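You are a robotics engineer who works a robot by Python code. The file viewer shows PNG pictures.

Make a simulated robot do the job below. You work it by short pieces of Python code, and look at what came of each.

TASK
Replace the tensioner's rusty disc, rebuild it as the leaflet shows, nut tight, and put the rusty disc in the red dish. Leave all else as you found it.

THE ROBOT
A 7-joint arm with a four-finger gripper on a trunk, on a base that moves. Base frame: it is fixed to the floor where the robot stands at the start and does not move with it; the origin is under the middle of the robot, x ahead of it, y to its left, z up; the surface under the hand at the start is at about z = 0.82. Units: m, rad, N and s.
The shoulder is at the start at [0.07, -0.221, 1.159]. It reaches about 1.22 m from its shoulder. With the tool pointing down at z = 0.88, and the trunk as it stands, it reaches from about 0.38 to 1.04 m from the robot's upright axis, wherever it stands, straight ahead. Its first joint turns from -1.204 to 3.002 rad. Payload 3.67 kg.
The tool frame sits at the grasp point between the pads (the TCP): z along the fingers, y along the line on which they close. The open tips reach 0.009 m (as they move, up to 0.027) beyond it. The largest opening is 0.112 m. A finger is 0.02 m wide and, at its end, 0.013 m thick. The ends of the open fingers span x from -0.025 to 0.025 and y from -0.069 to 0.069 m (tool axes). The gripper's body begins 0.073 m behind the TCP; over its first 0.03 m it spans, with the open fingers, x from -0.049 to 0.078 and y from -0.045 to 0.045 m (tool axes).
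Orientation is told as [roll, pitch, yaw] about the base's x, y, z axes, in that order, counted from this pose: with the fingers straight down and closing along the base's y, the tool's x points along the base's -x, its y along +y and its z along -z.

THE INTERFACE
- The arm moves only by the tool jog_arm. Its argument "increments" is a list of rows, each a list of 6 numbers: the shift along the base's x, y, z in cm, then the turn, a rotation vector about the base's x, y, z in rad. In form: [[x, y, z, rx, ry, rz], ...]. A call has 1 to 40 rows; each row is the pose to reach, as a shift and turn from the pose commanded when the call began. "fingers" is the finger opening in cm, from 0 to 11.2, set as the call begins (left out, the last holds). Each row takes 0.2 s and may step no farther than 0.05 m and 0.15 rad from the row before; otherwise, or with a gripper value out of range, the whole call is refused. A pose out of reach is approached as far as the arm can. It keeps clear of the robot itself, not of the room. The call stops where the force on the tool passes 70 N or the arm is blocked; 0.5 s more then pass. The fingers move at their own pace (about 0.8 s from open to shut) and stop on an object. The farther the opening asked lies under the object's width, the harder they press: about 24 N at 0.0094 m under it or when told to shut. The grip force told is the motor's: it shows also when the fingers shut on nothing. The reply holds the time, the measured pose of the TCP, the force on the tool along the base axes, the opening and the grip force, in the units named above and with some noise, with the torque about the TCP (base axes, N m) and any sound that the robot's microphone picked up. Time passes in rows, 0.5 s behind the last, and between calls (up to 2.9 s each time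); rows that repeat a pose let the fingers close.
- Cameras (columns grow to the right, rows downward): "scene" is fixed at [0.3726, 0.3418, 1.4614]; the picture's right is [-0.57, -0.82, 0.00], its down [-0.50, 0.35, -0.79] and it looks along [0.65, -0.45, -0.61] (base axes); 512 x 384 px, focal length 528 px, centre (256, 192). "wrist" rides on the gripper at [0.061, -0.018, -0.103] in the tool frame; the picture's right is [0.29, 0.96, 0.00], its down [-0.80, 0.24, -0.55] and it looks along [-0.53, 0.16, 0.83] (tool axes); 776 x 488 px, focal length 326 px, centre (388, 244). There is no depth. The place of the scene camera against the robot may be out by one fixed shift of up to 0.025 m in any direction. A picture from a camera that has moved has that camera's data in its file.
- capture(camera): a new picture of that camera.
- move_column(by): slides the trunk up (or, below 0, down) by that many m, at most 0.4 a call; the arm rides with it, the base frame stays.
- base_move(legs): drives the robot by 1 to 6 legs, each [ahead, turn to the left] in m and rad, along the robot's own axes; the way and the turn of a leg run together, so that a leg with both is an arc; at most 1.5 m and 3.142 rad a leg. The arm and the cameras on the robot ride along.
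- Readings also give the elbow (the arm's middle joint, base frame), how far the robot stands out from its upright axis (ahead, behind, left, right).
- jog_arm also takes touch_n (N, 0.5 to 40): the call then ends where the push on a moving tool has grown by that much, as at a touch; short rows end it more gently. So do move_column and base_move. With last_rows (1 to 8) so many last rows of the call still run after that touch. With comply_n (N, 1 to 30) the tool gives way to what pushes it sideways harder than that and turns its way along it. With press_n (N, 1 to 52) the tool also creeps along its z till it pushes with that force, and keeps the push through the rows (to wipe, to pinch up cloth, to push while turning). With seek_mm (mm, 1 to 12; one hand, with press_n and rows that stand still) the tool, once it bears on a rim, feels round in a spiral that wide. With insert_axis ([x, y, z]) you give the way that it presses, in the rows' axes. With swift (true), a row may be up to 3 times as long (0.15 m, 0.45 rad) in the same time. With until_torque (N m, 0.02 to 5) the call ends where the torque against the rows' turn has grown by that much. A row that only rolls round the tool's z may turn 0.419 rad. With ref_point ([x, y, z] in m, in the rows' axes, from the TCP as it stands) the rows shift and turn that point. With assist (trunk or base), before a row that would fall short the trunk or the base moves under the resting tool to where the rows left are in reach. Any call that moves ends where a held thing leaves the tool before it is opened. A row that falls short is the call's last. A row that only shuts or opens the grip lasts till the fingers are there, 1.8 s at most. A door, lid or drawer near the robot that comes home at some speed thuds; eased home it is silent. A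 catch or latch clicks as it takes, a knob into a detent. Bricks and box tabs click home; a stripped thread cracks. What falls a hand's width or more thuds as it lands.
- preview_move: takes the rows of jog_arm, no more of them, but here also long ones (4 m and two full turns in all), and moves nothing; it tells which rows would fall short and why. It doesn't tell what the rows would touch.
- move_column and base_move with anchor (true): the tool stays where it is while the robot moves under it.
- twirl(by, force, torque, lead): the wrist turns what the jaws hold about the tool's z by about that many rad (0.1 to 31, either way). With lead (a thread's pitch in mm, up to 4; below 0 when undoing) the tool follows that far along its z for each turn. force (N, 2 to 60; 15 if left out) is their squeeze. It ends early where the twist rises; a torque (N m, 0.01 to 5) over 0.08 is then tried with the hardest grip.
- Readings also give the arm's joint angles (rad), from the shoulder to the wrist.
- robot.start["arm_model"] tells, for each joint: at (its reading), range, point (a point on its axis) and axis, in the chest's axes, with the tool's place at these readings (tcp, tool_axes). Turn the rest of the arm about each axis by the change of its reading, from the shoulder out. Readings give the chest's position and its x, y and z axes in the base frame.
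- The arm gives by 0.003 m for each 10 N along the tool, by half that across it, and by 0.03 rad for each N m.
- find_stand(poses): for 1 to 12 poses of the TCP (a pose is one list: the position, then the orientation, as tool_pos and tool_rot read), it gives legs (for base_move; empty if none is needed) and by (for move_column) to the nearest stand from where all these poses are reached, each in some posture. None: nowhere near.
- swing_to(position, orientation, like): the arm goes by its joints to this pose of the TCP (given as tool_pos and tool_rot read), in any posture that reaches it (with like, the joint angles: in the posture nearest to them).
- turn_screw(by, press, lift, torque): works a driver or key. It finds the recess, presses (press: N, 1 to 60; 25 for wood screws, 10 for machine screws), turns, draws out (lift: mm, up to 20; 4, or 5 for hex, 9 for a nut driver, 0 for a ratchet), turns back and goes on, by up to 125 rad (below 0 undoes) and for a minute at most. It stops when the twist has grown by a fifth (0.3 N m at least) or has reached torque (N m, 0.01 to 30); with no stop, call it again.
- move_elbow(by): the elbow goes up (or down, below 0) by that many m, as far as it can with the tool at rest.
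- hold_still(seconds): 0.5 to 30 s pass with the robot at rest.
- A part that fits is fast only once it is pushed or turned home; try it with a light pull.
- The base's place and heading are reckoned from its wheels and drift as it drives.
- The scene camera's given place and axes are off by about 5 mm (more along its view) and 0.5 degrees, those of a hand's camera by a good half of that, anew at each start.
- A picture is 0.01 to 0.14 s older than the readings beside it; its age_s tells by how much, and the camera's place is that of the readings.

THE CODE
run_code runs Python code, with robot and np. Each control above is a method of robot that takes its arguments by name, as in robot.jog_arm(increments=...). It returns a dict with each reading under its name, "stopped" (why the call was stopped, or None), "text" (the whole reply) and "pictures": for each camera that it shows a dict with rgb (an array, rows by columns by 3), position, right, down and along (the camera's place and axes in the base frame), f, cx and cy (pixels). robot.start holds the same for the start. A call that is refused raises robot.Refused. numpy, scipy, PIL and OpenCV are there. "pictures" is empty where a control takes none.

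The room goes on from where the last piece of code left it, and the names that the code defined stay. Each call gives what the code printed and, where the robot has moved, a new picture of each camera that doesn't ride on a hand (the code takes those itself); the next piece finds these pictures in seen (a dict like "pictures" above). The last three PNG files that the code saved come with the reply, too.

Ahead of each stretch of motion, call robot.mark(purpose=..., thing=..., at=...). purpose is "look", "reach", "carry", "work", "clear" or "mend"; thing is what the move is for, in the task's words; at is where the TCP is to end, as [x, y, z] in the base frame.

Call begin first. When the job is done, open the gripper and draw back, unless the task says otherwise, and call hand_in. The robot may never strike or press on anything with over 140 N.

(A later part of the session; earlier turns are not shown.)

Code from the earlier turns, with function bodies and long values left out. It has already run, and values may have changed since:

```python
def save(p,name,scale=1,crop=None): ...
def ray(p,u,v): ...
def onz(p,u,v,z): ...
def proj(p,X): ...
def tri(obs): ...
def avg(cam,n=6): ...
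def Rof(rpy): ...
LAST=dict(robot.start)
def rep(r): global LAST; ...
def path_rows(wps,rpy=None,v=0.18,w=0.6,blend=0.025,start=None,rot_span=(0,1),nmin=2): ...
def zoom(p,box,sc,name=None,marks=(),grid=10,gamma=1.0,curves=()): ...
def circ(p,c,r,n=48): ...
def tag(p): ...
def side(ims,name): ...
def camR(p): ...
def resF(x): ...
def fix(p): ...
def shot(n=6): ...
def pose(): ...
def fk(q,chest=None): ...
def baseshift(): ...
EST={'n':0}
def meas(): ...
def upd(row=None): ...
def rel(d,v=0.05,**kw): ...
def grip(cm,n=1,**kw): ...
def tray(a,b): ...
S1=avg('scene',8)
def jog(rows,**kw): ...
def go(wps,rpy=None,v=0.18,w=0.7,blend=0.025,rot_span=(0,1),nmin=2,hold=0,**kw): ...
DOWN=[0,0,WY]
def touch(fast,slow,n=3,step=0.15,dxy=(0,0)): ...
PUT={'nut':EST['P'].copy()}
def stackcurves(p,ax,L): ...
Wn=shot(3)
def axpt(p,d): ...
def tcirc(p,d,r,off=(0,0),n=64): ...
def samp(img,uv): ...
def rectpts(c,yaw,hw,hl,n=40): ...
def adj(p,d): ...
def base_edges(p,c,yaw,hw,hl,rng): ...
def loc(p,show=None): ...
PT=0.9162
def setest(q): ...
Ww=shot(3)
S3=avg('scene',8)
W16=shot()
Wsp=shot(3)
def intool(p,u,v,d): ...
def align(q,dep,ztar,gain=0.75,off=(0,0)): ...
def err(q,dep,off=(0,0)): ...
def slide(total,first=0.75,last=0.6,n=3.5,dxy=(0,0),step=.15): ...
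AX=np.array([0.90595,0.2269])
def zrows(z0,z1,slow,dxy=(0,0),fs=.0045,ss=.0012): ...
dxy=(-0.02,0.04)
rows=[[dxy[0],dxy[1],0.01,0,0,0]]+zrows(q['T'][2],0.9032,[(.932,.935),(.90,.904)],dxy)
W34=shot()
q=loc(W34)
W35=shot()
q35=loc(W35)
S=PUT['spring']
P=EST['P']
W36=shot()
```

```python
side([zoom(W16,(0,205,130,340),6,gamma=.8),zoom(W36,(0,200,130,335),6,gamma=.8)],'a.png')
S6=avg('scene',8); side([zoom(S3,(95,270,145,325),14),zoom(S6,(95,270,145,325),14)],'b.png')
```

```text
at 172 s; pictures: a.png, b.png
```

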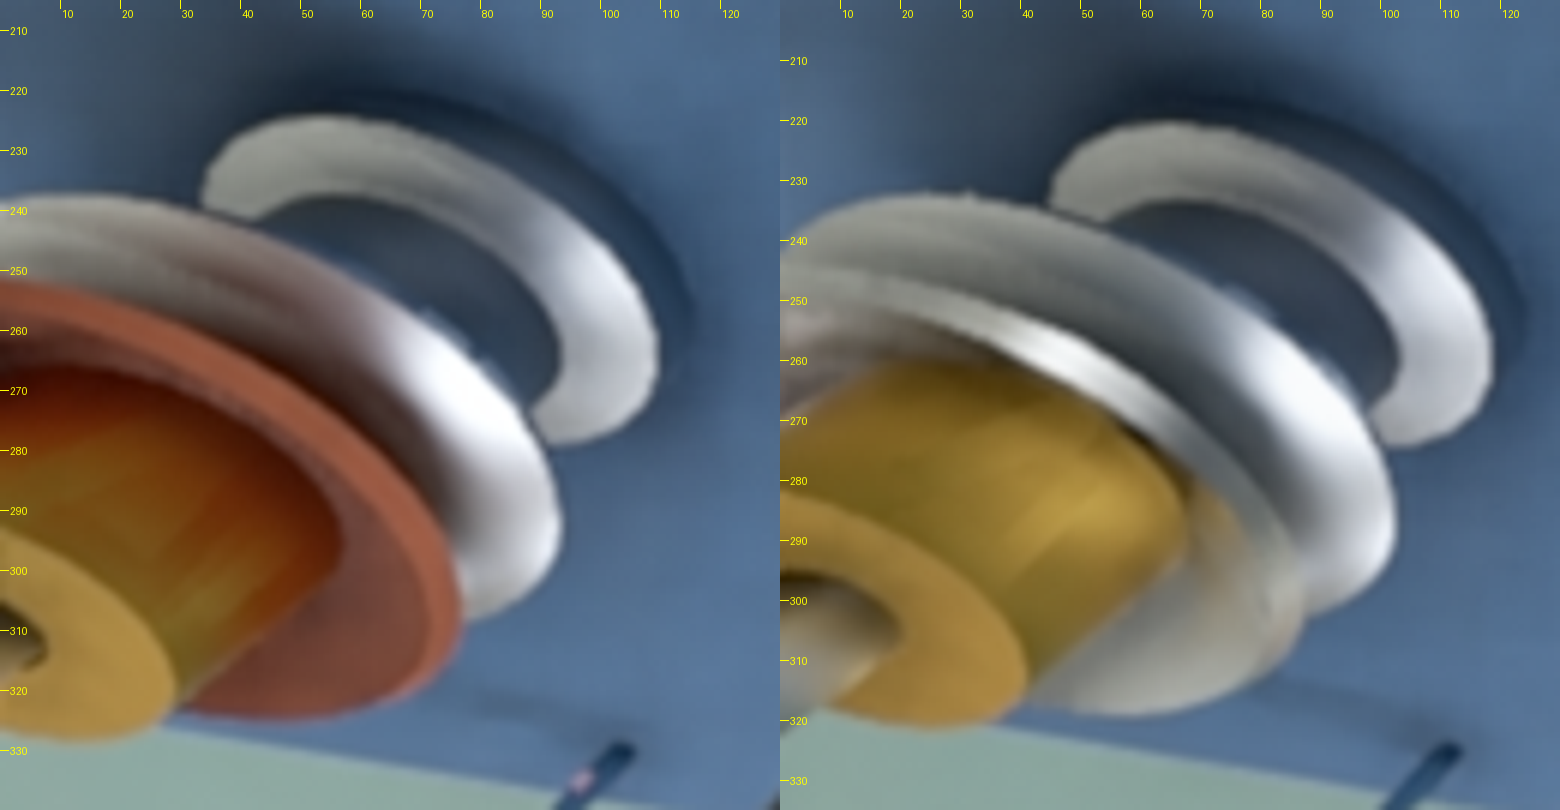

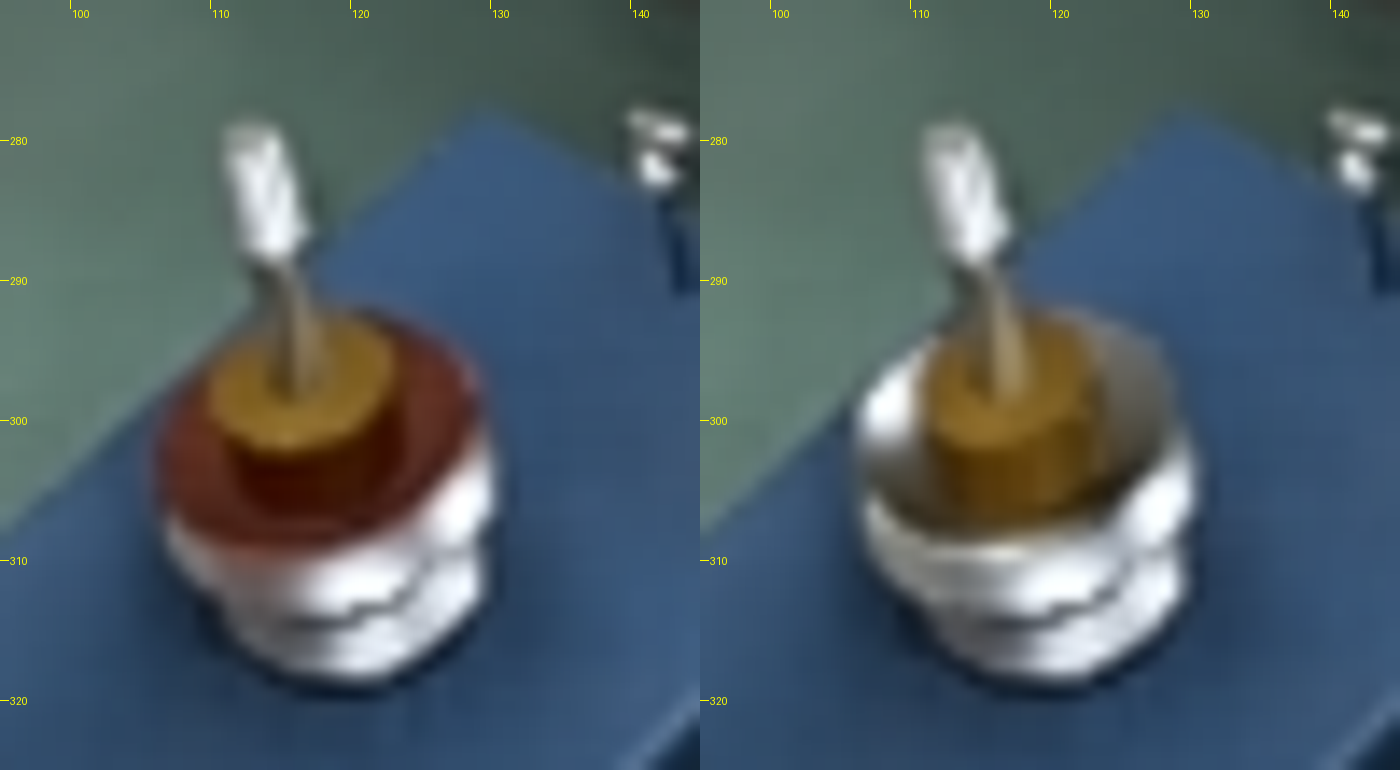

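```python
o=intool(W36,395.2,191.5,.030); d=W36['Rt']@np.r_[o[:2],0]*0.7; print(o,d)
go(EST['P']+[d[0],d[1],-0.001],DOWN,v=0.03,fingers=2.3)
grip(0.7,1)
assert 0.011<LAST['grip_width']<0.017
robot.mark(purpose='carry',thing='spring (onto the post)',at=[*AX,0.911])
P=EST['P']
go([[P[0],P[1],0.915],[0.875,0.196,0.975],[*AX,0.975],[*AX,0.951]],DOWN,v=0.13,blend=0.018,hold=1)
W37=shot(); q=loc(W37); err(q,.029)
zoom(q,(340,130,450,240),9,'b.png',curves=stackcurves(q,AX,[(PT,.0025)])+[tcirc(q,.0286,.0087),tcirc(q,.0106,.0065)])
```

```text
[0.0011 0.0012 0.03  ] [-0.0005 -0.001  -0.    ]
t 172.8 pos [0.8169, 0.1377, 0.8561] rot [0.0, -0.003, 1.952] F [-0.2, 0.8, 0.0] T [0.0, 0.0, -0.01] w 0.0233 gf 0.1 stop None
    joint angles: [1.56, 0.18, 1.401, 1.326, -1.538, -1.398, -0.806]
    joints allow a turn about the tool's z of: [3.84, -2.094]
    meas [0.8163 0.1369 0.8564] [-0.0009 -0.0031  1.9506] est [0.8168 0.1371 0.8562] [-0.0002 -0.0008  1.9502]
t 173.6 pos [0.8165, 0.1378, 0.8559] rot [0.0, -0.003, 1.952] F [1.1, -0.8, 0.5] T [0.0, -0.02, 0.03] w 0.0117 gf 11.0 stop None
    mean force: [0.17, 0.15, 0.19]
    joint angles: [1.56, 0.18, 1.401, 1.328, -1.538, -1.398, -0.805]
    joints allow a turn about the tool's z of: [3.84, -2.094]
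    meas [0.8157 0.1372 0.8563] [-0.0008 -0.0032  1.9509] est [0.8166 0.1371 0.8562] [-0.0004 -0.0014  1.9503]
t 176.4 pos [0.9081, 0.226, 0.9484] rot [0.0, -0.003, 1.952] F [-0.7, -0.3, -0.9] T [-0.02, -0.01, 0.02] w 0.0117 gf 11.3 stop None
    joint angles: [1.62, -0.11, 1.463, 0.799, -1.456, -1.52, -1.047]
    joints allow a turn about the tool's z of: [4.014, -1.92]
    meas [0.9075 0.2266 0.9495] [-0.0015 -0.0034  1.951 ] est [0.9063 0.2268 0.9506] [-0.0004 -0.0008  1.9502]
T [0.9071 0.2268 0.95  ] rpy [-0.0014 -0.0047  1.9502]
loc T [0.9068 0.2267 0.9499] corr [-0.2 -0.1 -0.1 -0.6 -0.2 -0.8] edges [28 18  1 40] res 0.06
err mm [-0.876   0.0921]
at 176 s; pictures: scene, b.png
```

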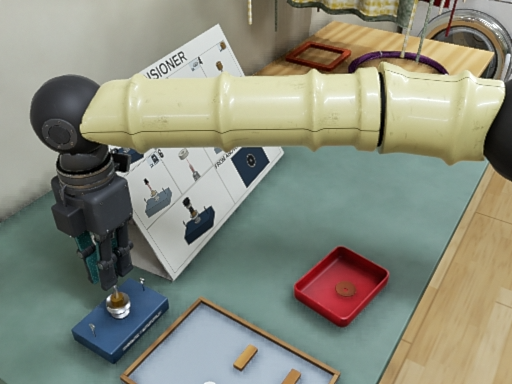

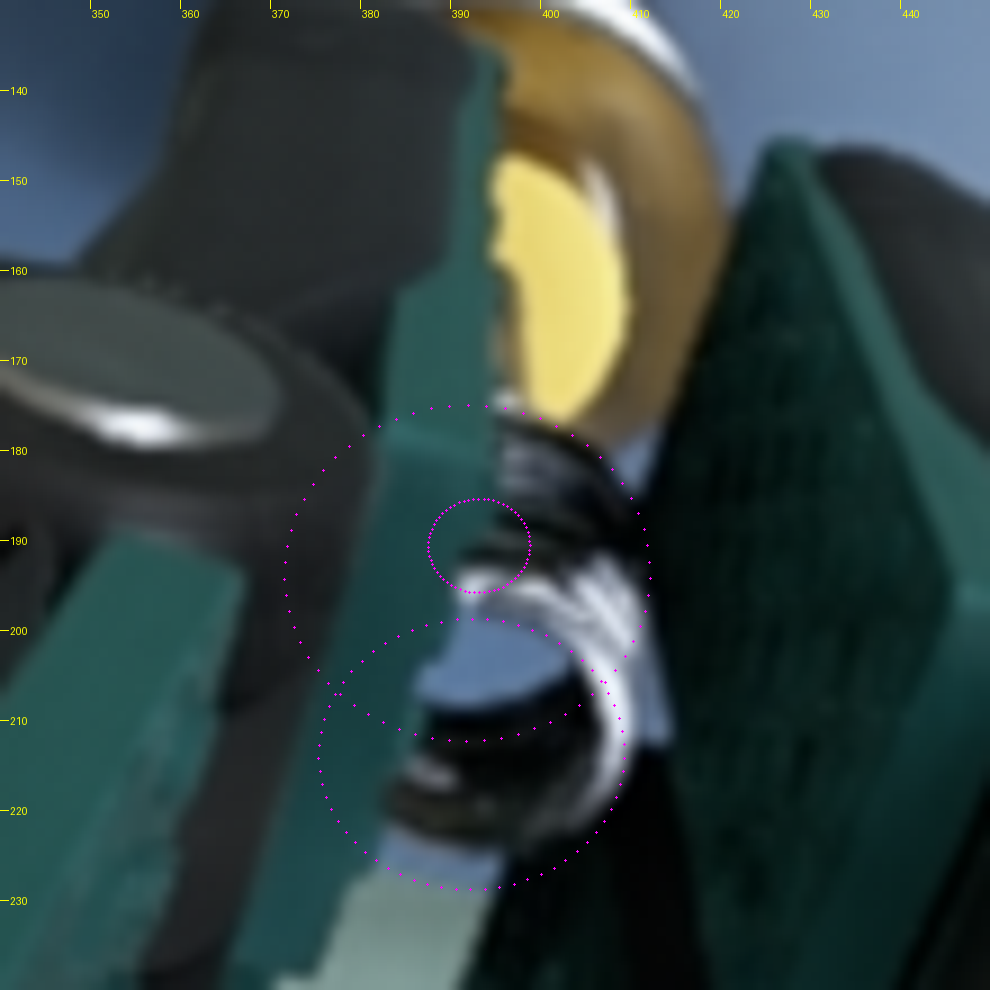

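```python
rows=zrows(q['T'][2],0.9112,[(.90,.913)],(-0.08,0.04)); print(len(rows))
jog(rows,touch_n=4)
W38=shot(); q=loc(W38); err(q,.029)
zoom(q,(340,130,450,270),7,'b.png',curves=stackcurves(q,AX,[(PT,.0025),(.882,.009),(.900,.0065)]))
```

```text
11
t 178.4 pos [0.9054, 0.2272, 0.9259] rot [0.0, -0.003, 1.952] F [2.3, 1.3, 0.7] T [0.04, 0.0, 0.0] w 0.0117 gf 11.4 stop stopped in row 7: the force on the tool changed by as much as was asked; the commanded pose now lies on the row's line, as far along as the tool got
    joint angles: [1.592, -0.106, 1.461, 0.81, -1.477, -1.499, -1.038]
    joints allow a turn about the tool's z of: [4.014, -1.92]
    stopped in row 7: the force on the tool changed by as much as was asked; the commanded pose now lies on the row's line, as far along as the tool got
    meas [0.9053 0.2275 0.9262] [-0.0016 -0.0039  1.9501] est [0.9053 0.2275 0.9262] [-0.0016 -0.0039  1.9501]
T [0.9048 0.2281 0.9264] rpy [-0.0008 -0.0051  1.9484]
loc T [0.9046 0.2271 0.9269] corr [-0.2 -1.1  0.5 -1.  -0.3  1.8] edges [37 18  6 40] res 0.1
err mm [ 1.372  -0.2935]
at 178 s; pictures: scene, b.png
```

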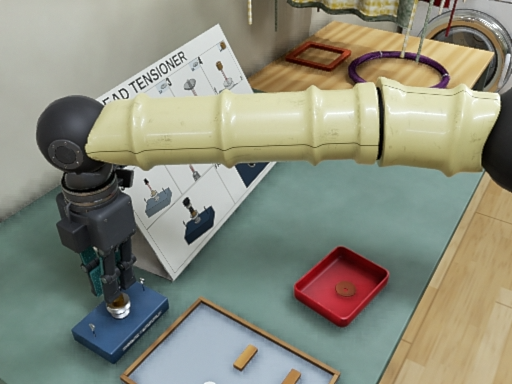

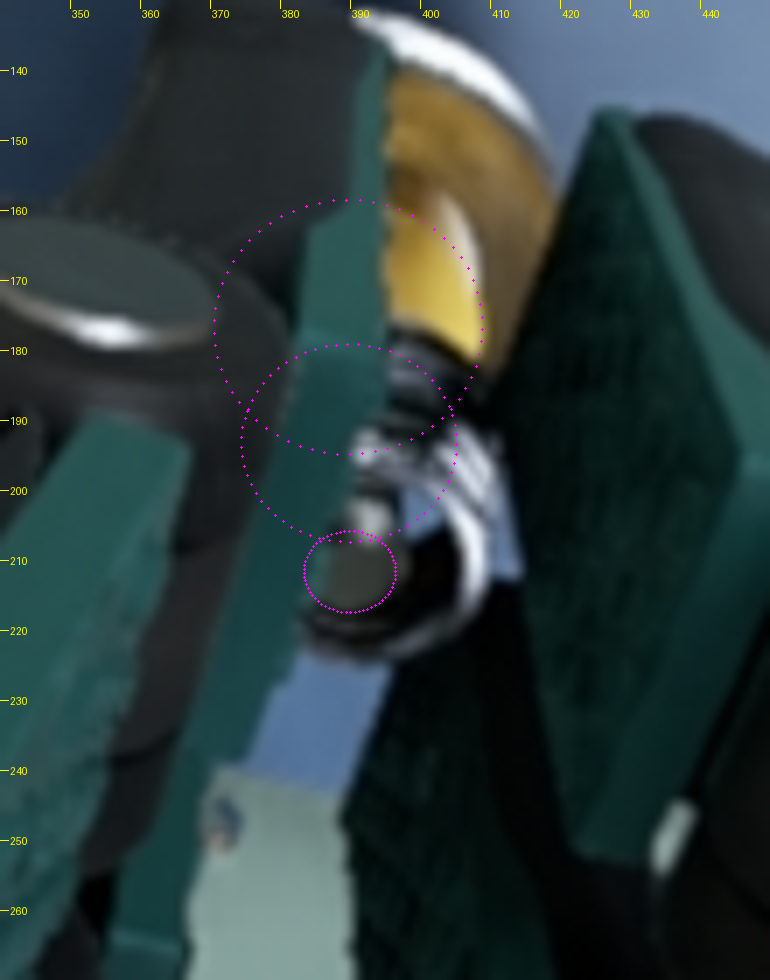

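```python
rows=[[0.08,0.0,-0.1,0,0,0]]+zrows(q['T'][2],0.9112,[(.90,.913)],(0.08,0.0)); print(len(rows))
jog(rows,touch_n=6)
W38=shot(); q=loc(W38); err(q,.029)
zoom(q,(340,130,450,270),7,'b.png',curves=stackcurves(q,AX,[(PT,.0025),(.882,.009),(.900,.0065)]))
```

```text
6
t 179.9 pos [0.9069, 0.2281, 0.9117] rot [0.0, -0.003, 1.952] F [0.2, -1.2, 1.0] T [-0.04, 0.0, 0.01] w 0.0117 gf 11.2 stop None
    joint angles: [1.58, -0.11, 1.445, 0.803, -1.475, -1.484, -1.042]
    joints allow a turn about the tool's z of: [4.014, -1.92]
    meas [0.9062 0.227  0.9116] [-0.001  -0.0027  1.9504] est [0.9062 0.2272 0.911 ] [-0.0013 -0.0033  1.9502]
T [0.9061 0.2262 0.9121] rpy [-0.0016 -0.0034  1.9486]
loc T [0.9053 0.2267 0.9122] corr [-0.8  0.5  0.1 -0.7 -0.2 -0.6] edges [34 18  8 40] res 0.08
err mm [0.6447 0.1354]
at 180 s; pictures: scene, b.png
```

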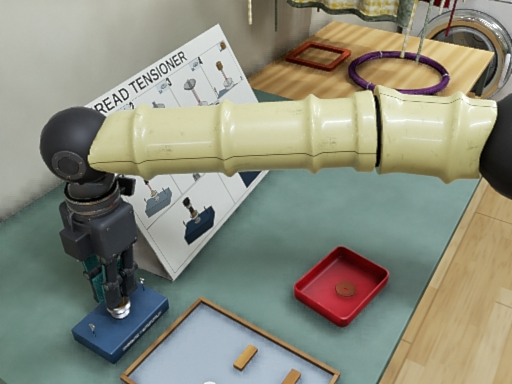

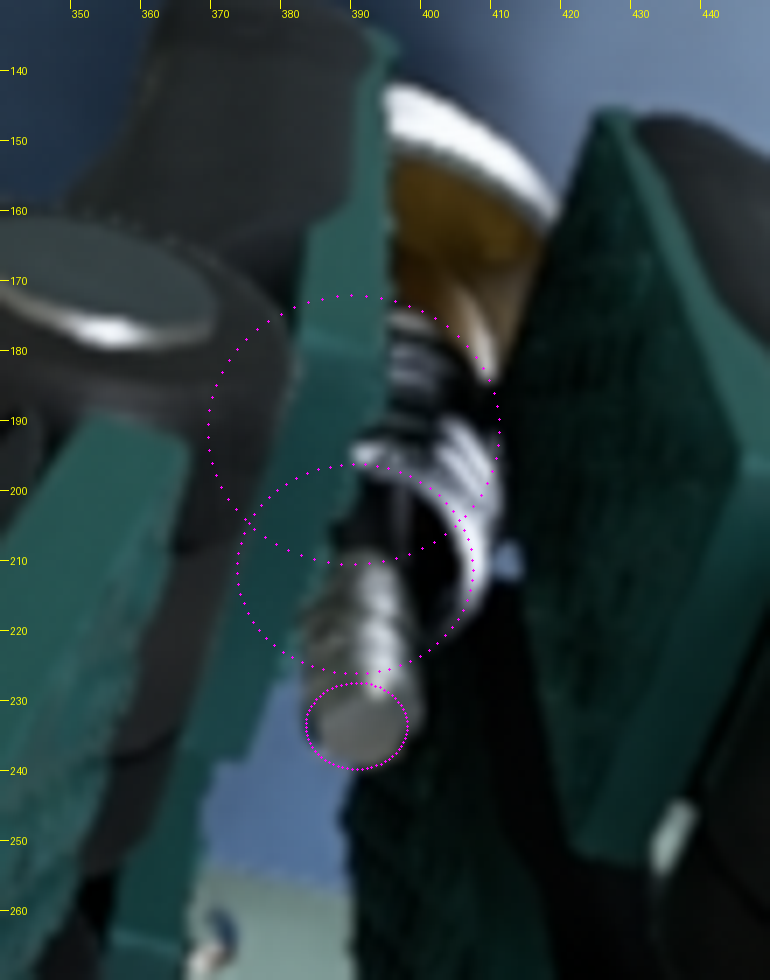

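```python
robot.mark(purpose='clear',thing='spring',at=list(EST['P']))
grip(3.0)
W39=shot(); q39=loc(W39)
S=PUT['washer']
robot.mark(purpose='reach',thing='white washer',at=[S[0],S[1],0.856])
P=EST['P']
go([[P[0],P[1],0.968],[0.86,0.215,0.968],[S[0],S[1],0.905],[S[0],S[1],0.8572]],DOWN,v=0.15,blend=0.02)
W40=shot(); save(W40,'a.png',2)
side([zoom(p,(350,150,440,240),6,gamma=.8,curves=[tcirc(p,.0225,.011),tcirc(p,.0225,.003)]) for p in (W40,Ww)]+[zoom(q39,(350,130,435,250),5,curves=stackcurves(q39,AX,[(.882,.009),(.900,.0065)]))],'b.png')
```

```text
t 180.4 pos [0.9073, 0.228, 0.9111] rot [0.0, -0.003, 1.952] F [0.5, 0.9, 0.5] T [0.0, 0.01, 0.0] w 0.03 gf 0.1 stop None
    mean force: [0.06, -0.21, 0.89]
    joint angles: [1.578, -0.113, 1.445, 0.798, -1.475, -1.482, -1.045]
    joints allow a turn about the tool's z of: [4.014, -1.92]
    meas [0.9064 0.2279 0.9103] [-0.0007 -0.0027  1.951 ] est [0.9062 0.2275 0.9108] [-0.0011 -0.0031  1.9505]
T [0.9059 0.2275 0.9103] rpy [-0.0002 -0.002   1.9496]
loc T [0.906  0.2277 0.9106] corr [ 0.1  0.2  0.3 -0.1 -0.3 -0.5] edges [21 15 23 40] res 0.08
t 183.6 pos [0.735, 0.182, 0.8548] rot [-0.001, 0.004, 1.952] F [0.1, 0.5, 0.0] T [0.0, -0.02, 0.03] w 0.03 gf 0.1 stop None
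    joint angles: [1.562, 0.161, 1.398, 1.496, -1.569, -1.4, -0.614]
    joints allow a turn about the tool's z of: [3.491, -2.269]
    meas [0.7351 0.1807 0.8557] [0.0007 0.0037 1.9504] est [0.7353 0.1806 0.8568] [0.0002 0.0009 1.9501]
T [0.7347 0.18   0.8565] rpy [0.0032 0.0025 1.9492]
at 184 s; pictures: scene, a.png, b.png
```

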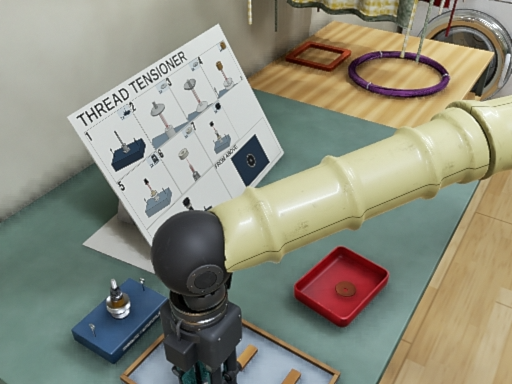

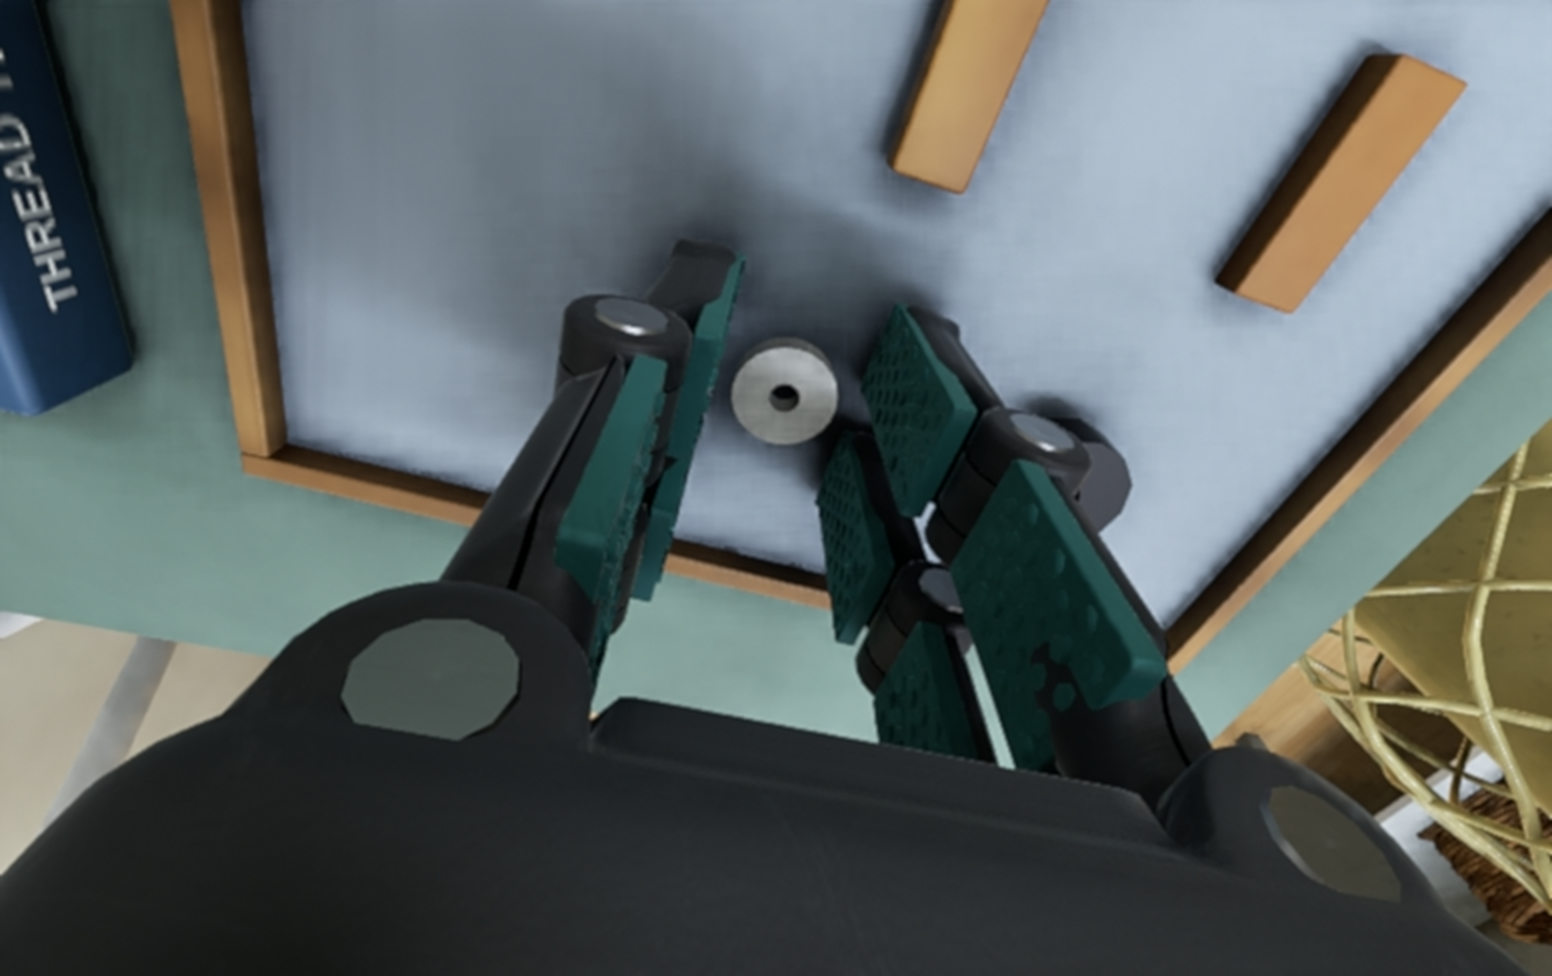

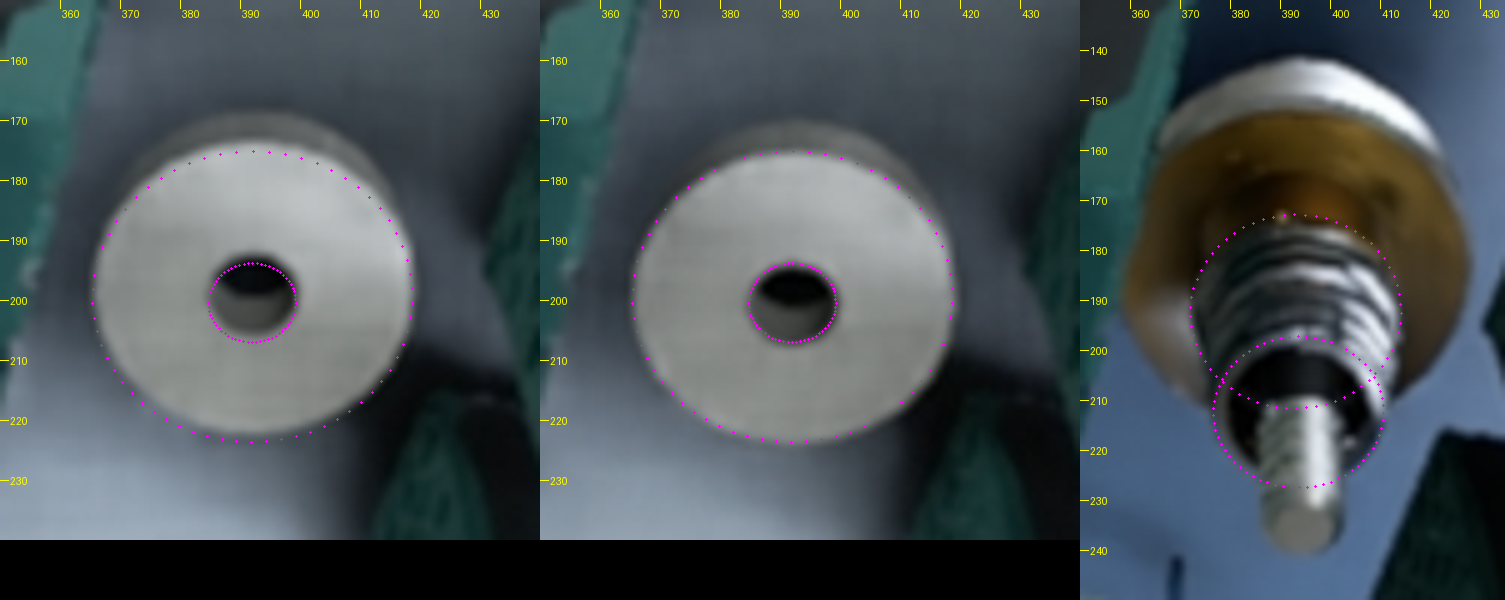

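```python
grip(1.15,1)
assert 0.016<LAST['grip_width']<0.022
robot.mark(purpose='carry',thing='white washer (onto the post)',at=[*AX,0.929])
P=EST['P']
go([[P[0],P[1],0.905],[0.86,0.215,0.975],[*AX,0.975],[*AX,0.951]],DOWN,v=0.13,blend=0.018,hold=1)
W41=shot(); q=loc(W41); err(q,.029)
zoom(q,(340,130,450,240),9,'b.png',curves=stackcurves(q,AX,[(PT,.0025)])+[tcirc(q,.0235,.011),tcirc(q,.0235,.003)])
```

```text
t 184.2 pos [0.7352, 0.1819, 0.8548] rot [-0.001, 0.004, 1.952] F [1.1, 0.2, -0.5] T [0.04, -0.01, 0.0] w 0.018 gf 14.6 stop None
    mean force: [-0.02, 0.12, -0.06]
    joint angles: [1.562, 0.161, 1.398, 1.496, -1.567, -1.4, -0.616]
    joints allow a turn about the tool's z of: [3.491, -2.269]
    meas [0.735  0.1807 0.8556] [0.0013 0.0032 1.9509] est [0.7352 0.1806 0.8565] [0.0004 0.0015 1.9503]
t 187.5 pos [0.9063, 0.227, 0.9524] rot [-0.002, 0.004, 1.952] F [0.0, -0.1, -0.4] T [0.03, 0.02, 0.0] w 0.018 gf 14.7 stop None
    joint angles: [1.621, -0.11, 1.466, 0.806, -1.461, -1.527, -1.038]
    joints allow a turn about the tool's z of: [4.014, -1.92]
    meas [0.9058 0.2277 0.9535] [-0.0002  0.0033  1.9504] est [0.9059 0.2271 0.9516] [-0.      0.0008  1.9501]
T [0.9053 0.228  0.9542] rpy [0.0019 0.0029 1.9499]
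loc T [0.9042 0.2276 0.953 ] corr [-1.1 -0.4 -1.2 -1.7 -0.3 -1. ] edges [28 19  6 40] res 0.07
err mm [ 1.786  -0.5911]
at 187 s; pictures: scene, b.png
```

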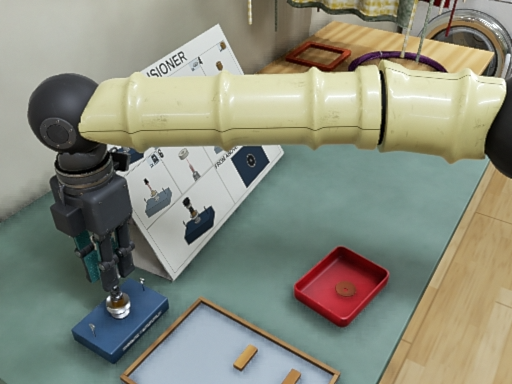

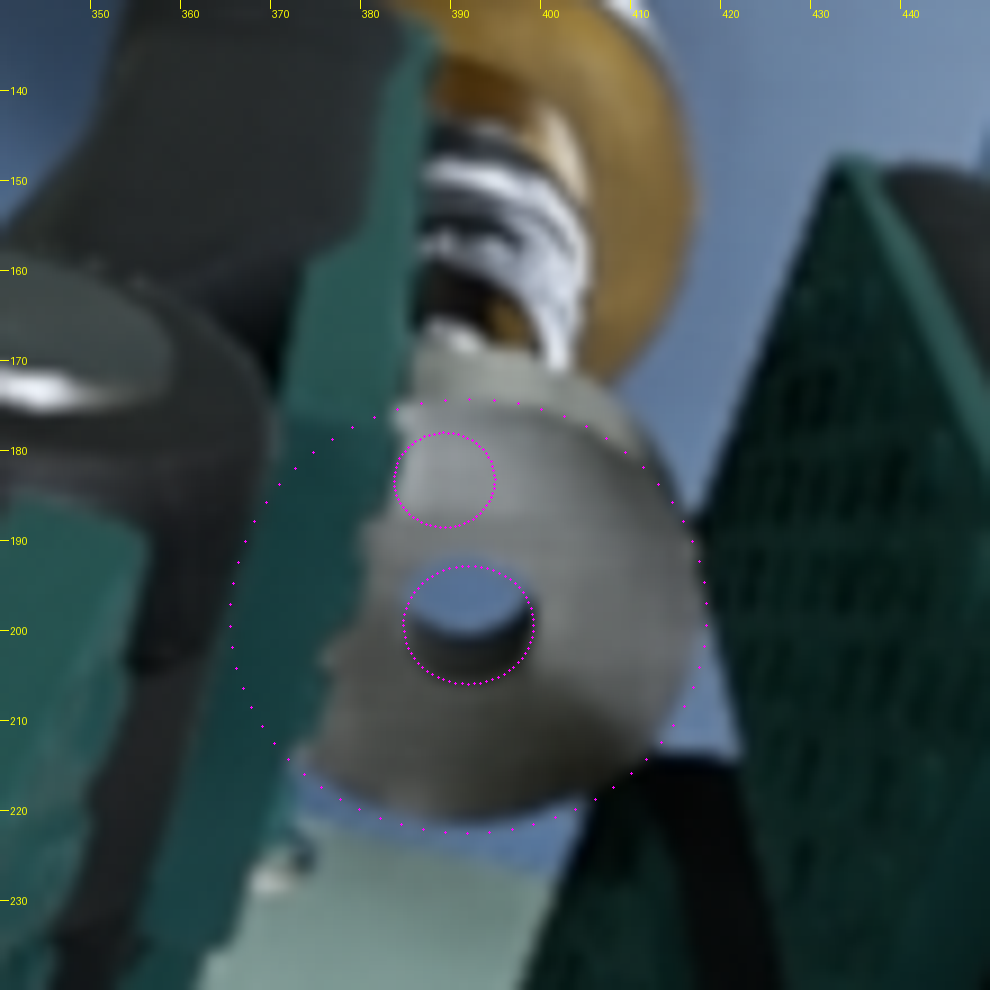

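```python
jog([[0.11,-0.04,-0.1,0,0,0],[0.11,-0.04,-0.3,0,0,0],[0.11,-0.04,-0.5,0,0,0]],touch_n=4)
W42=shot(); q=loc(W42); err(q,.029)
zoom(q,(350,150,440,235),9,'b.png',curves=stackcurves(q,AX,[(PT,.0025)]))
```

```text
t 188.5 pos [0.9064, 0.2256, 0.9467] rot [-0.002, 0.004, 1.952] F [0.6, -0.8, 0.0] T [0.01, -0.01, 0.02] w 0.018 gf 14.8 stop None
    joint angles: [1.616, -0.108, 1.459, 0.806, -1.461, -1.52, -1.042]
    joints allow a turn about the tool's z of: [4.014, -1.92]
    meas [0.9066 0.2255 0.9467] [-0.      0.0047  1.9508] est [0.9069 0.2264 0.9466] [-0.      0.0018  1.9503]
T [0.9065 0.2252 0.9463] rpy [0.002  0.0059 1.9495]
loc T [0.9055 0.2256 0.9469] corr [-1.   0.4  0.6 -0.3  0.2 -0.9] edges [26 17 11 40] res 0.06
err mm [0.4749 1.4632]
at 189 s; pictures: scene, b.png
```

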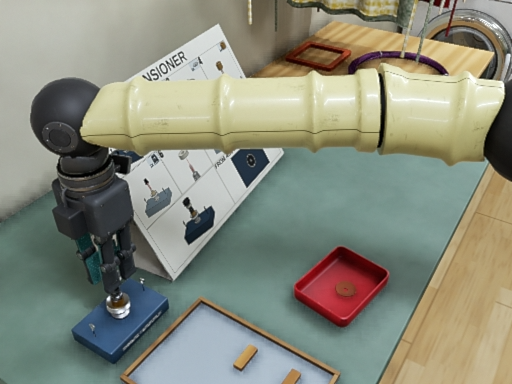

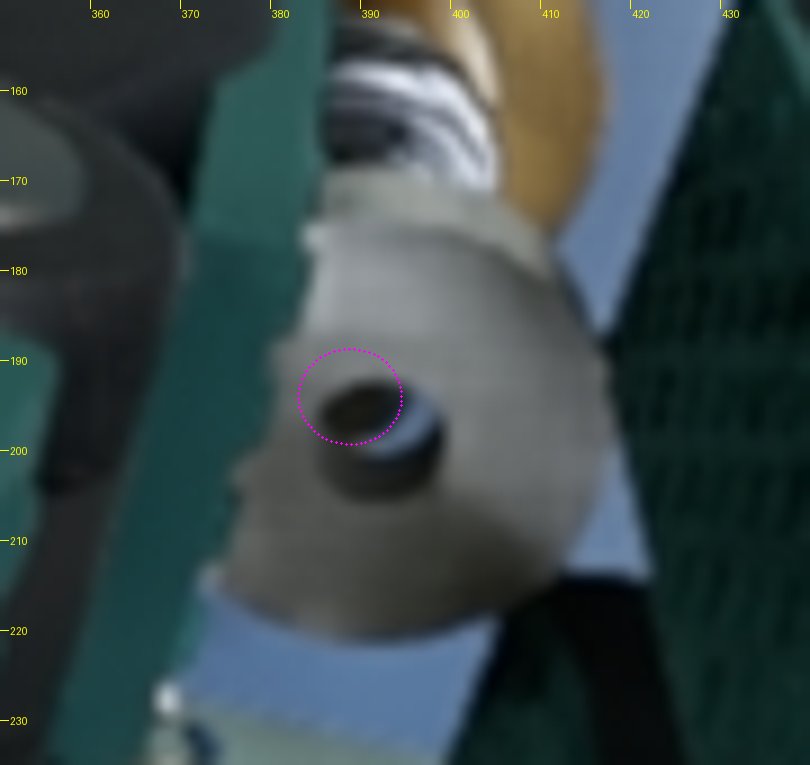

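```python
jog([[0.03,0.085,-0.03,0,0,0]],touch_n=4)
W42=shot(); q=loc(W42); err(q,.029)
zoom(q,(350,150,440,235),9,'b.png',curves=stackcurves(q,AX,[(PT,.0025)]))
```

```text
t 189.1 pos [0.9089, 0.2265, 0.9461] rot [-0.001, 0.004, 1.95] F [1.0, -0.2, -0.7] T [0.0, -0.03, -0.05] w 0.018 gf 14.7 stop None
    joint angles: [1.614, -0.113, 1.459, 0.794, -1.459, -1.522, -1.047]
    joints allow a turn about the tool's z of: [4.014, -1.92]
    meas [0.9081 0.2264 0.9462] [0.0016 0.0036 1.9487] est [0.9074 0.227  0.9463] [0.0004 0.0022 1.9499]
T [0.9072 0.2265 0.9465] rpy [0.0025 0.0039 1.9472]
loc T [0.907  0.2264 0.9466] corr [-0.2 -0.1  0.1 -0.7 -0.1  1.1] edges [26 18 11 40] res 0.07
err mm [-1.0172  0.6371]
at 189 s; pictures: scene, b.png
```

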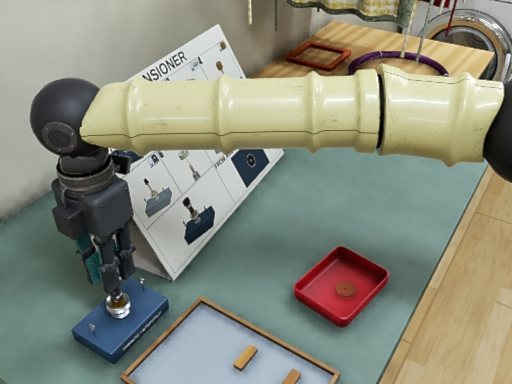

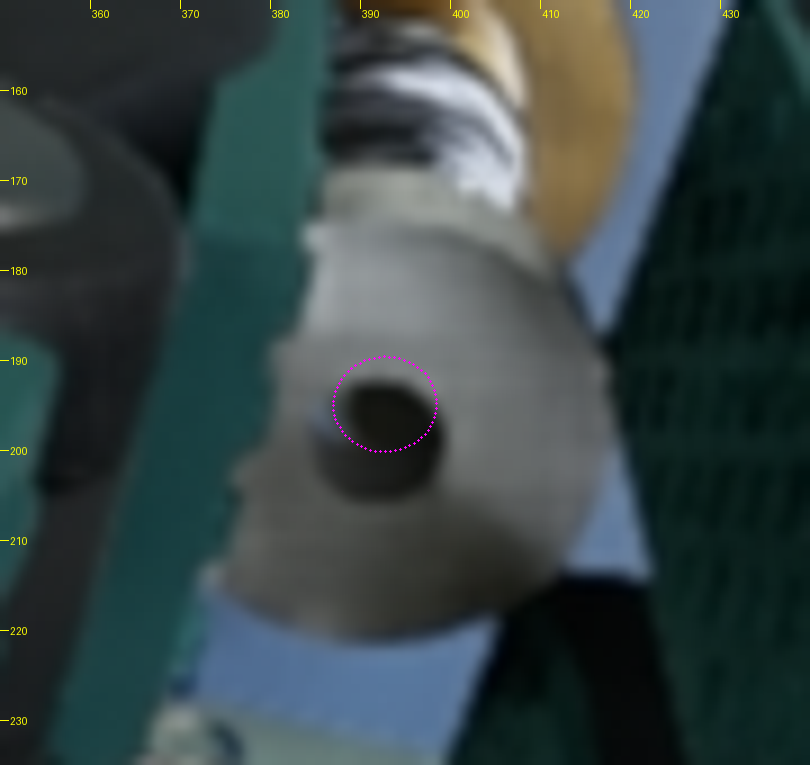

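```python
dxy=(-0.035,0.05)
rows=[[dxy[0],dxy[1],-0.03,0,0,0]]+zrows(q['T'][2],0.9292,[(.92,.95)],dxy); print(len(rows))
jog(rows,touch_n=6)
W43=shot(); q=loc(W43); err(q,.029)
zoom(q,(350,150,440,235),9,'b.png',curves=stackcurves(q,AX,[(PT,.0025),(.906,.011)]))
```

```text
16
t 192.5 pos [0.9085, 0.228, 0.9317] rot [0.001, 0.004, 1.952] F [-3.2, -0.4, 3.0] T [-0.04, 0.09, 0.01] w 0.018 gf 14.3 stop None
    joint angles: [1.602, -0.119, 1.443, 0.787, -1.457, -1.504, -1.051]
    joints allow a turn about the tool's z of: [4.014, -1.92]
    meas [0.9075 0.2278 0.9315] [0.0028 0.0031 1.9506] est [0.9072 0.2276 0.9296] [0.001  0.0025 1.95  ]
T [0.9065 0.2273 0.9321] rpy [0.0042 0.0021 1.9485]
loc T [0.9062 0.2274 0.9316] corr [-0.2  0.1 -0.5 -1.1 -0.2 -0. ] edges [25 17  9 40] res 0.06
err mm [-0.2038 -0.3533]
at 193 s; pictures: scene, b.png
```

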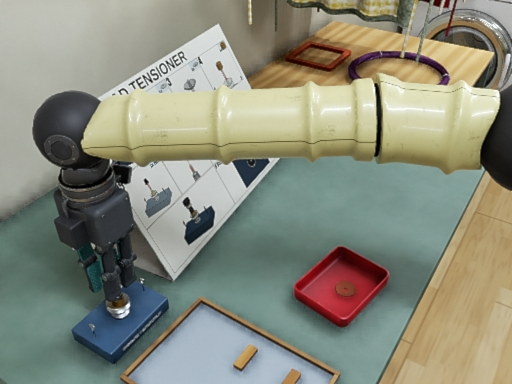

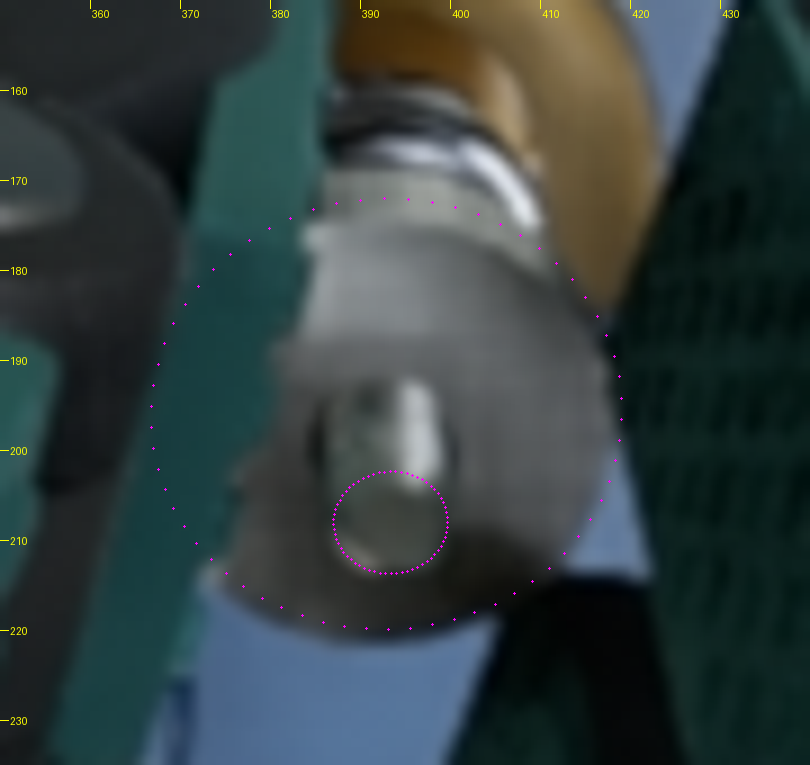

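```python
jog([[-0.04,-0.02,0.08,0,0,0],[-0.07,-0.035,0.05,0,0,0],[-0.07,-0.035,0.0,0,0,0]],touch_n=8)
W43=shot(); q=loc(W43); err(q,.029)
zoom(q,(350,150,440,235),9,'b.png',curves=stackcurves(q,AX,[(PT,.0025),(.9055,.011)]))
```

```text
t 193.3 pos [0.9084, 0.228, 0.9317] rot [-0.002, 0.002, 1.952] F [-1.6, 0.1, 4.1] T [-0.04, 0.08, 0.02] w 0.018 gf 14.6 stop None
    joint angles: [1.602, -0.117, 1.443, 0.792, -1.457, -1.501, -1.047]
    joints allow a turn about the tool's z of: [4.014, -1.92]
    meas [0.9076 0.2282 0.9313] [0.0005 0.0023 1.9504] est [0.9068 0.2275 0.93  ] [0.0009 0.0024 1.9501]
T [0.9073 0.2282 0.9319] rpy [0.0025 0.0031 1.949 ]
loc T [0.9062 0.2275 0.9316] corr [-1.1 -0.7 -0.3 -0.7  0.1 -0.2] edges [25 17  9 40] res 0.08
err mm [-0.2533 -0.442 ]
at 193 s; pictures: scene, b.png
```

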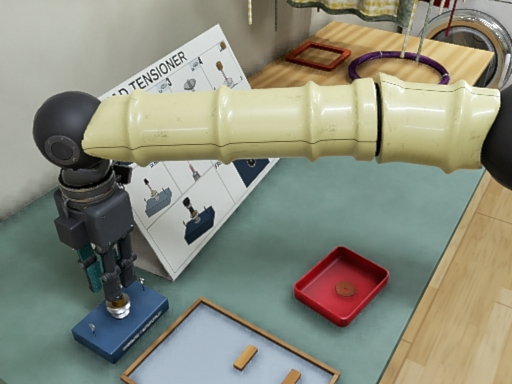

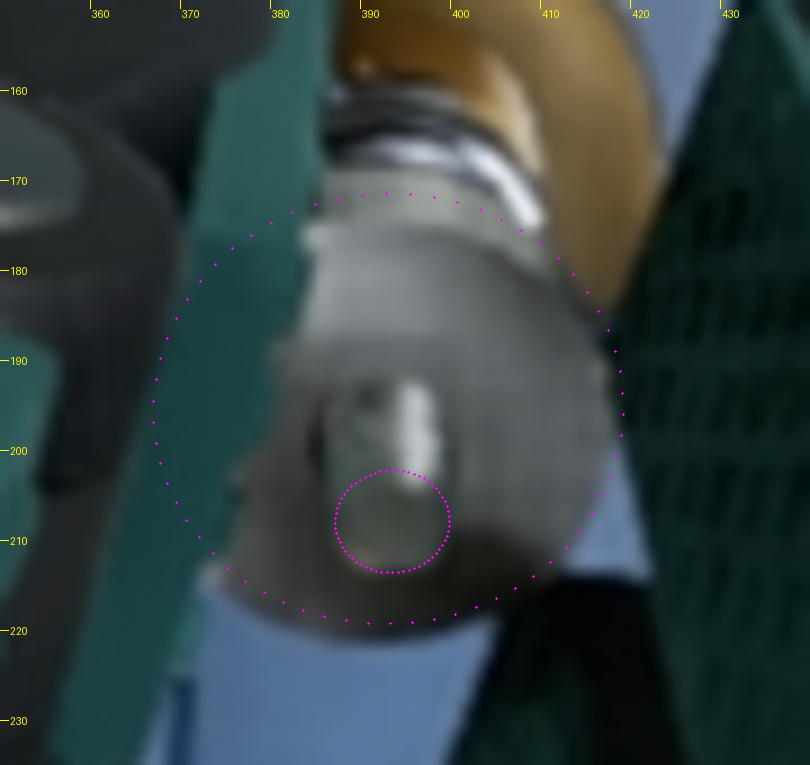

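```python
robot.mark(purpose='mend',thing='white washer (resting on the thread step)',at=[*AX,0.9292])
a,b=-0.03,-0.05
jog([[a,b,0.15,0,0,0],[a,b,0.22,0,0,0],[a,b,0.15,0,0,0],[a,b,0.07,0,0,0],[a,b,0.0,0,0,0]],touch_n=8)
W43=shot(); q=loc(W43); err(q,.029)
zoom(q,(350,150,440,235),9,'b.png',curves=stackcurves(q,AX,[(PT,.0025),(.9055,.011)]))
```

```text
t 194.6 pos [0.9071, 0.2282, 0.9296] rot [-0.001, 0.004, 1.952] F [-0.2, 1.1, -0.9] T [-0.01, 0.01, 0.0] w 0.018 gf 14.4 stop None
    joint angles: [1.602, -0.113, 1.438, 0.798, -1.456, -1.499, -1.045]
    joints allow a turn about the tool's z of: [4.014, -1.92]
    meas [0.9072 0.227  0.929 ] [0.0007 0.0037 1.9502] est [0.9067 0.227  0.9298] [0.0008 0.0027 1.9502]
T [0.9072 0.2266 0.9291] rpy [0.0013 0.0026 1.9488]
loc T [0.9057 0.2268 0.9297] corr [-1.5  0.2  0.6 -0.3  0.2 -0.3] edges [24 17  9 40] res 0.07
err mm [0.2803 0.1956]
at 195 s; pictures: scene, b.png
```

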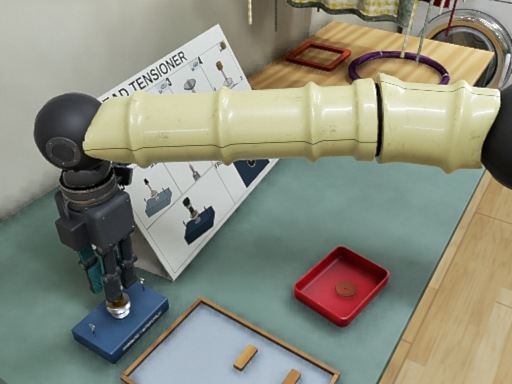

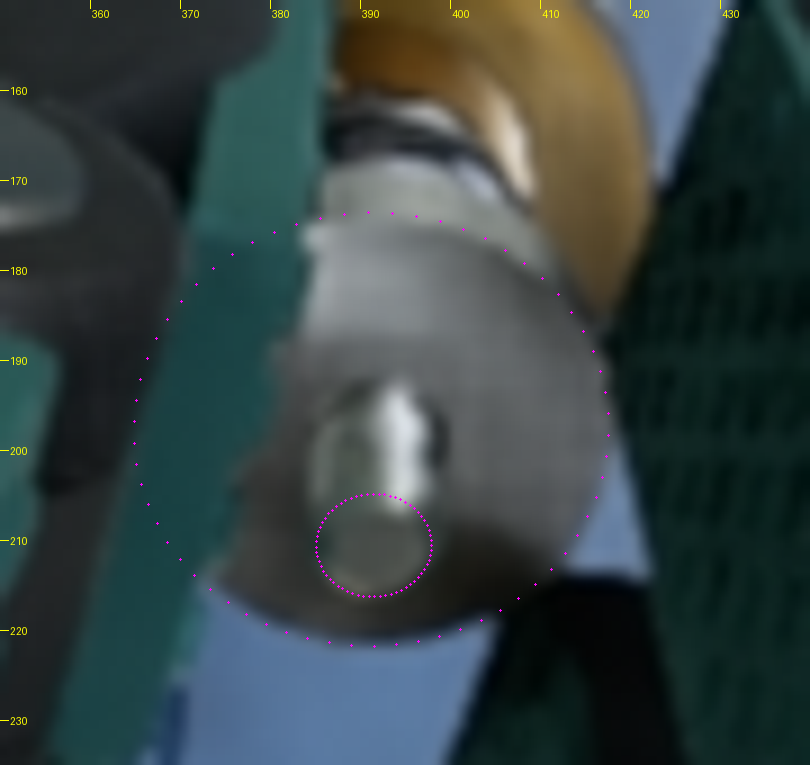

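```python
robot.mark(purpose='clear',thing='white washer',at=list(EST['P']))
grip(3.6)
W44=shot(); q44=loc(W44)
S=PUT['nut']
robot.mark(purpose='reach',thing='nut',at=[S[0],S[1],0.8615])
P=EST['P']
go([[P[0],P[1],0.97],[0.86,0.213,0.97],[S[0],S[1],0.905],[S[0],S[1],0.8615]],DOWN,v=0.16,blend=0.02)
W45=shot(); save(W45,'a.png',2)
side([zoom(p,(350,150,440,245),6,gamma=.6,curves=[tcirc(p,.020,.013),tcirc(p,.020,.003)]) for p in (W45,Wn)]+[zoom(q44,(350,130,435,250),5,curves=stackcurves(q44,AX,[(.9055,.011)]))],'b.png')
S7=avg('scene',8); side([zoom(S1,(95,270,145,325),14),zoom(S7,(95,270,145,325),14)],'c.png')
```

```text
t 195.2 pos [0.9074, 0.228, 0.9292] rot [-0.001, 0.002, 1.952] F [-0.7, 0.0, -0.7] T [-0.03, 0.02, 0.03] w 0.0364 gf 0.0 stop None
    mean force: [-0.25, 0.45, -0.03]
    joint angles: [1.602, -0.113, 1.438, 0.796, -1.456, -1.499, -1.045]
    joints allow a turn about the tool's z of: [4.014, -1.92]
    meas [0.9077 0.2267 0.9288] [0.0008 0.003  1.9495] est [0.9069 0.2269 0.9295] [0.0008 0.0028 1.95  ]
T [0.9074 0.2264 0.9287] rpy [0.0017 0.0023 1.9487]
loc T [0.906  0.2266 0.9291] corr [-1.4  0.2  0.5 -0.4  0.5  0.5] edges [17 18 26 40] res 0.06
t 198.3 pos [0.6761, 0.1593, 0.8604] rot [0.001, -0.001, 1.952] F [-0.4, 0.5, 0.9] T [-0.01, -0.02, 0.02] w 0.036 gf 0.1 stop None
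    joint angles: [1.58, 0.232, 1.391, 1.684, -1.581, -1.391, -0.497]
    joints allow a turn about the tool's z of: [3.491, -2.443]
    meas [0.6761 0.1591 0.8614] [ 0.0008 -0.0025  1.9497] est [0.6758 0.1589 0.8615] [ 0.0002 -0.0006  1.9499]
T [0.6754 0.1589 0.8617] rpy [ 0.0016 -0.0042  1.9478]
at 198 s; pictures: scene, a.png, b.png, c.png
```

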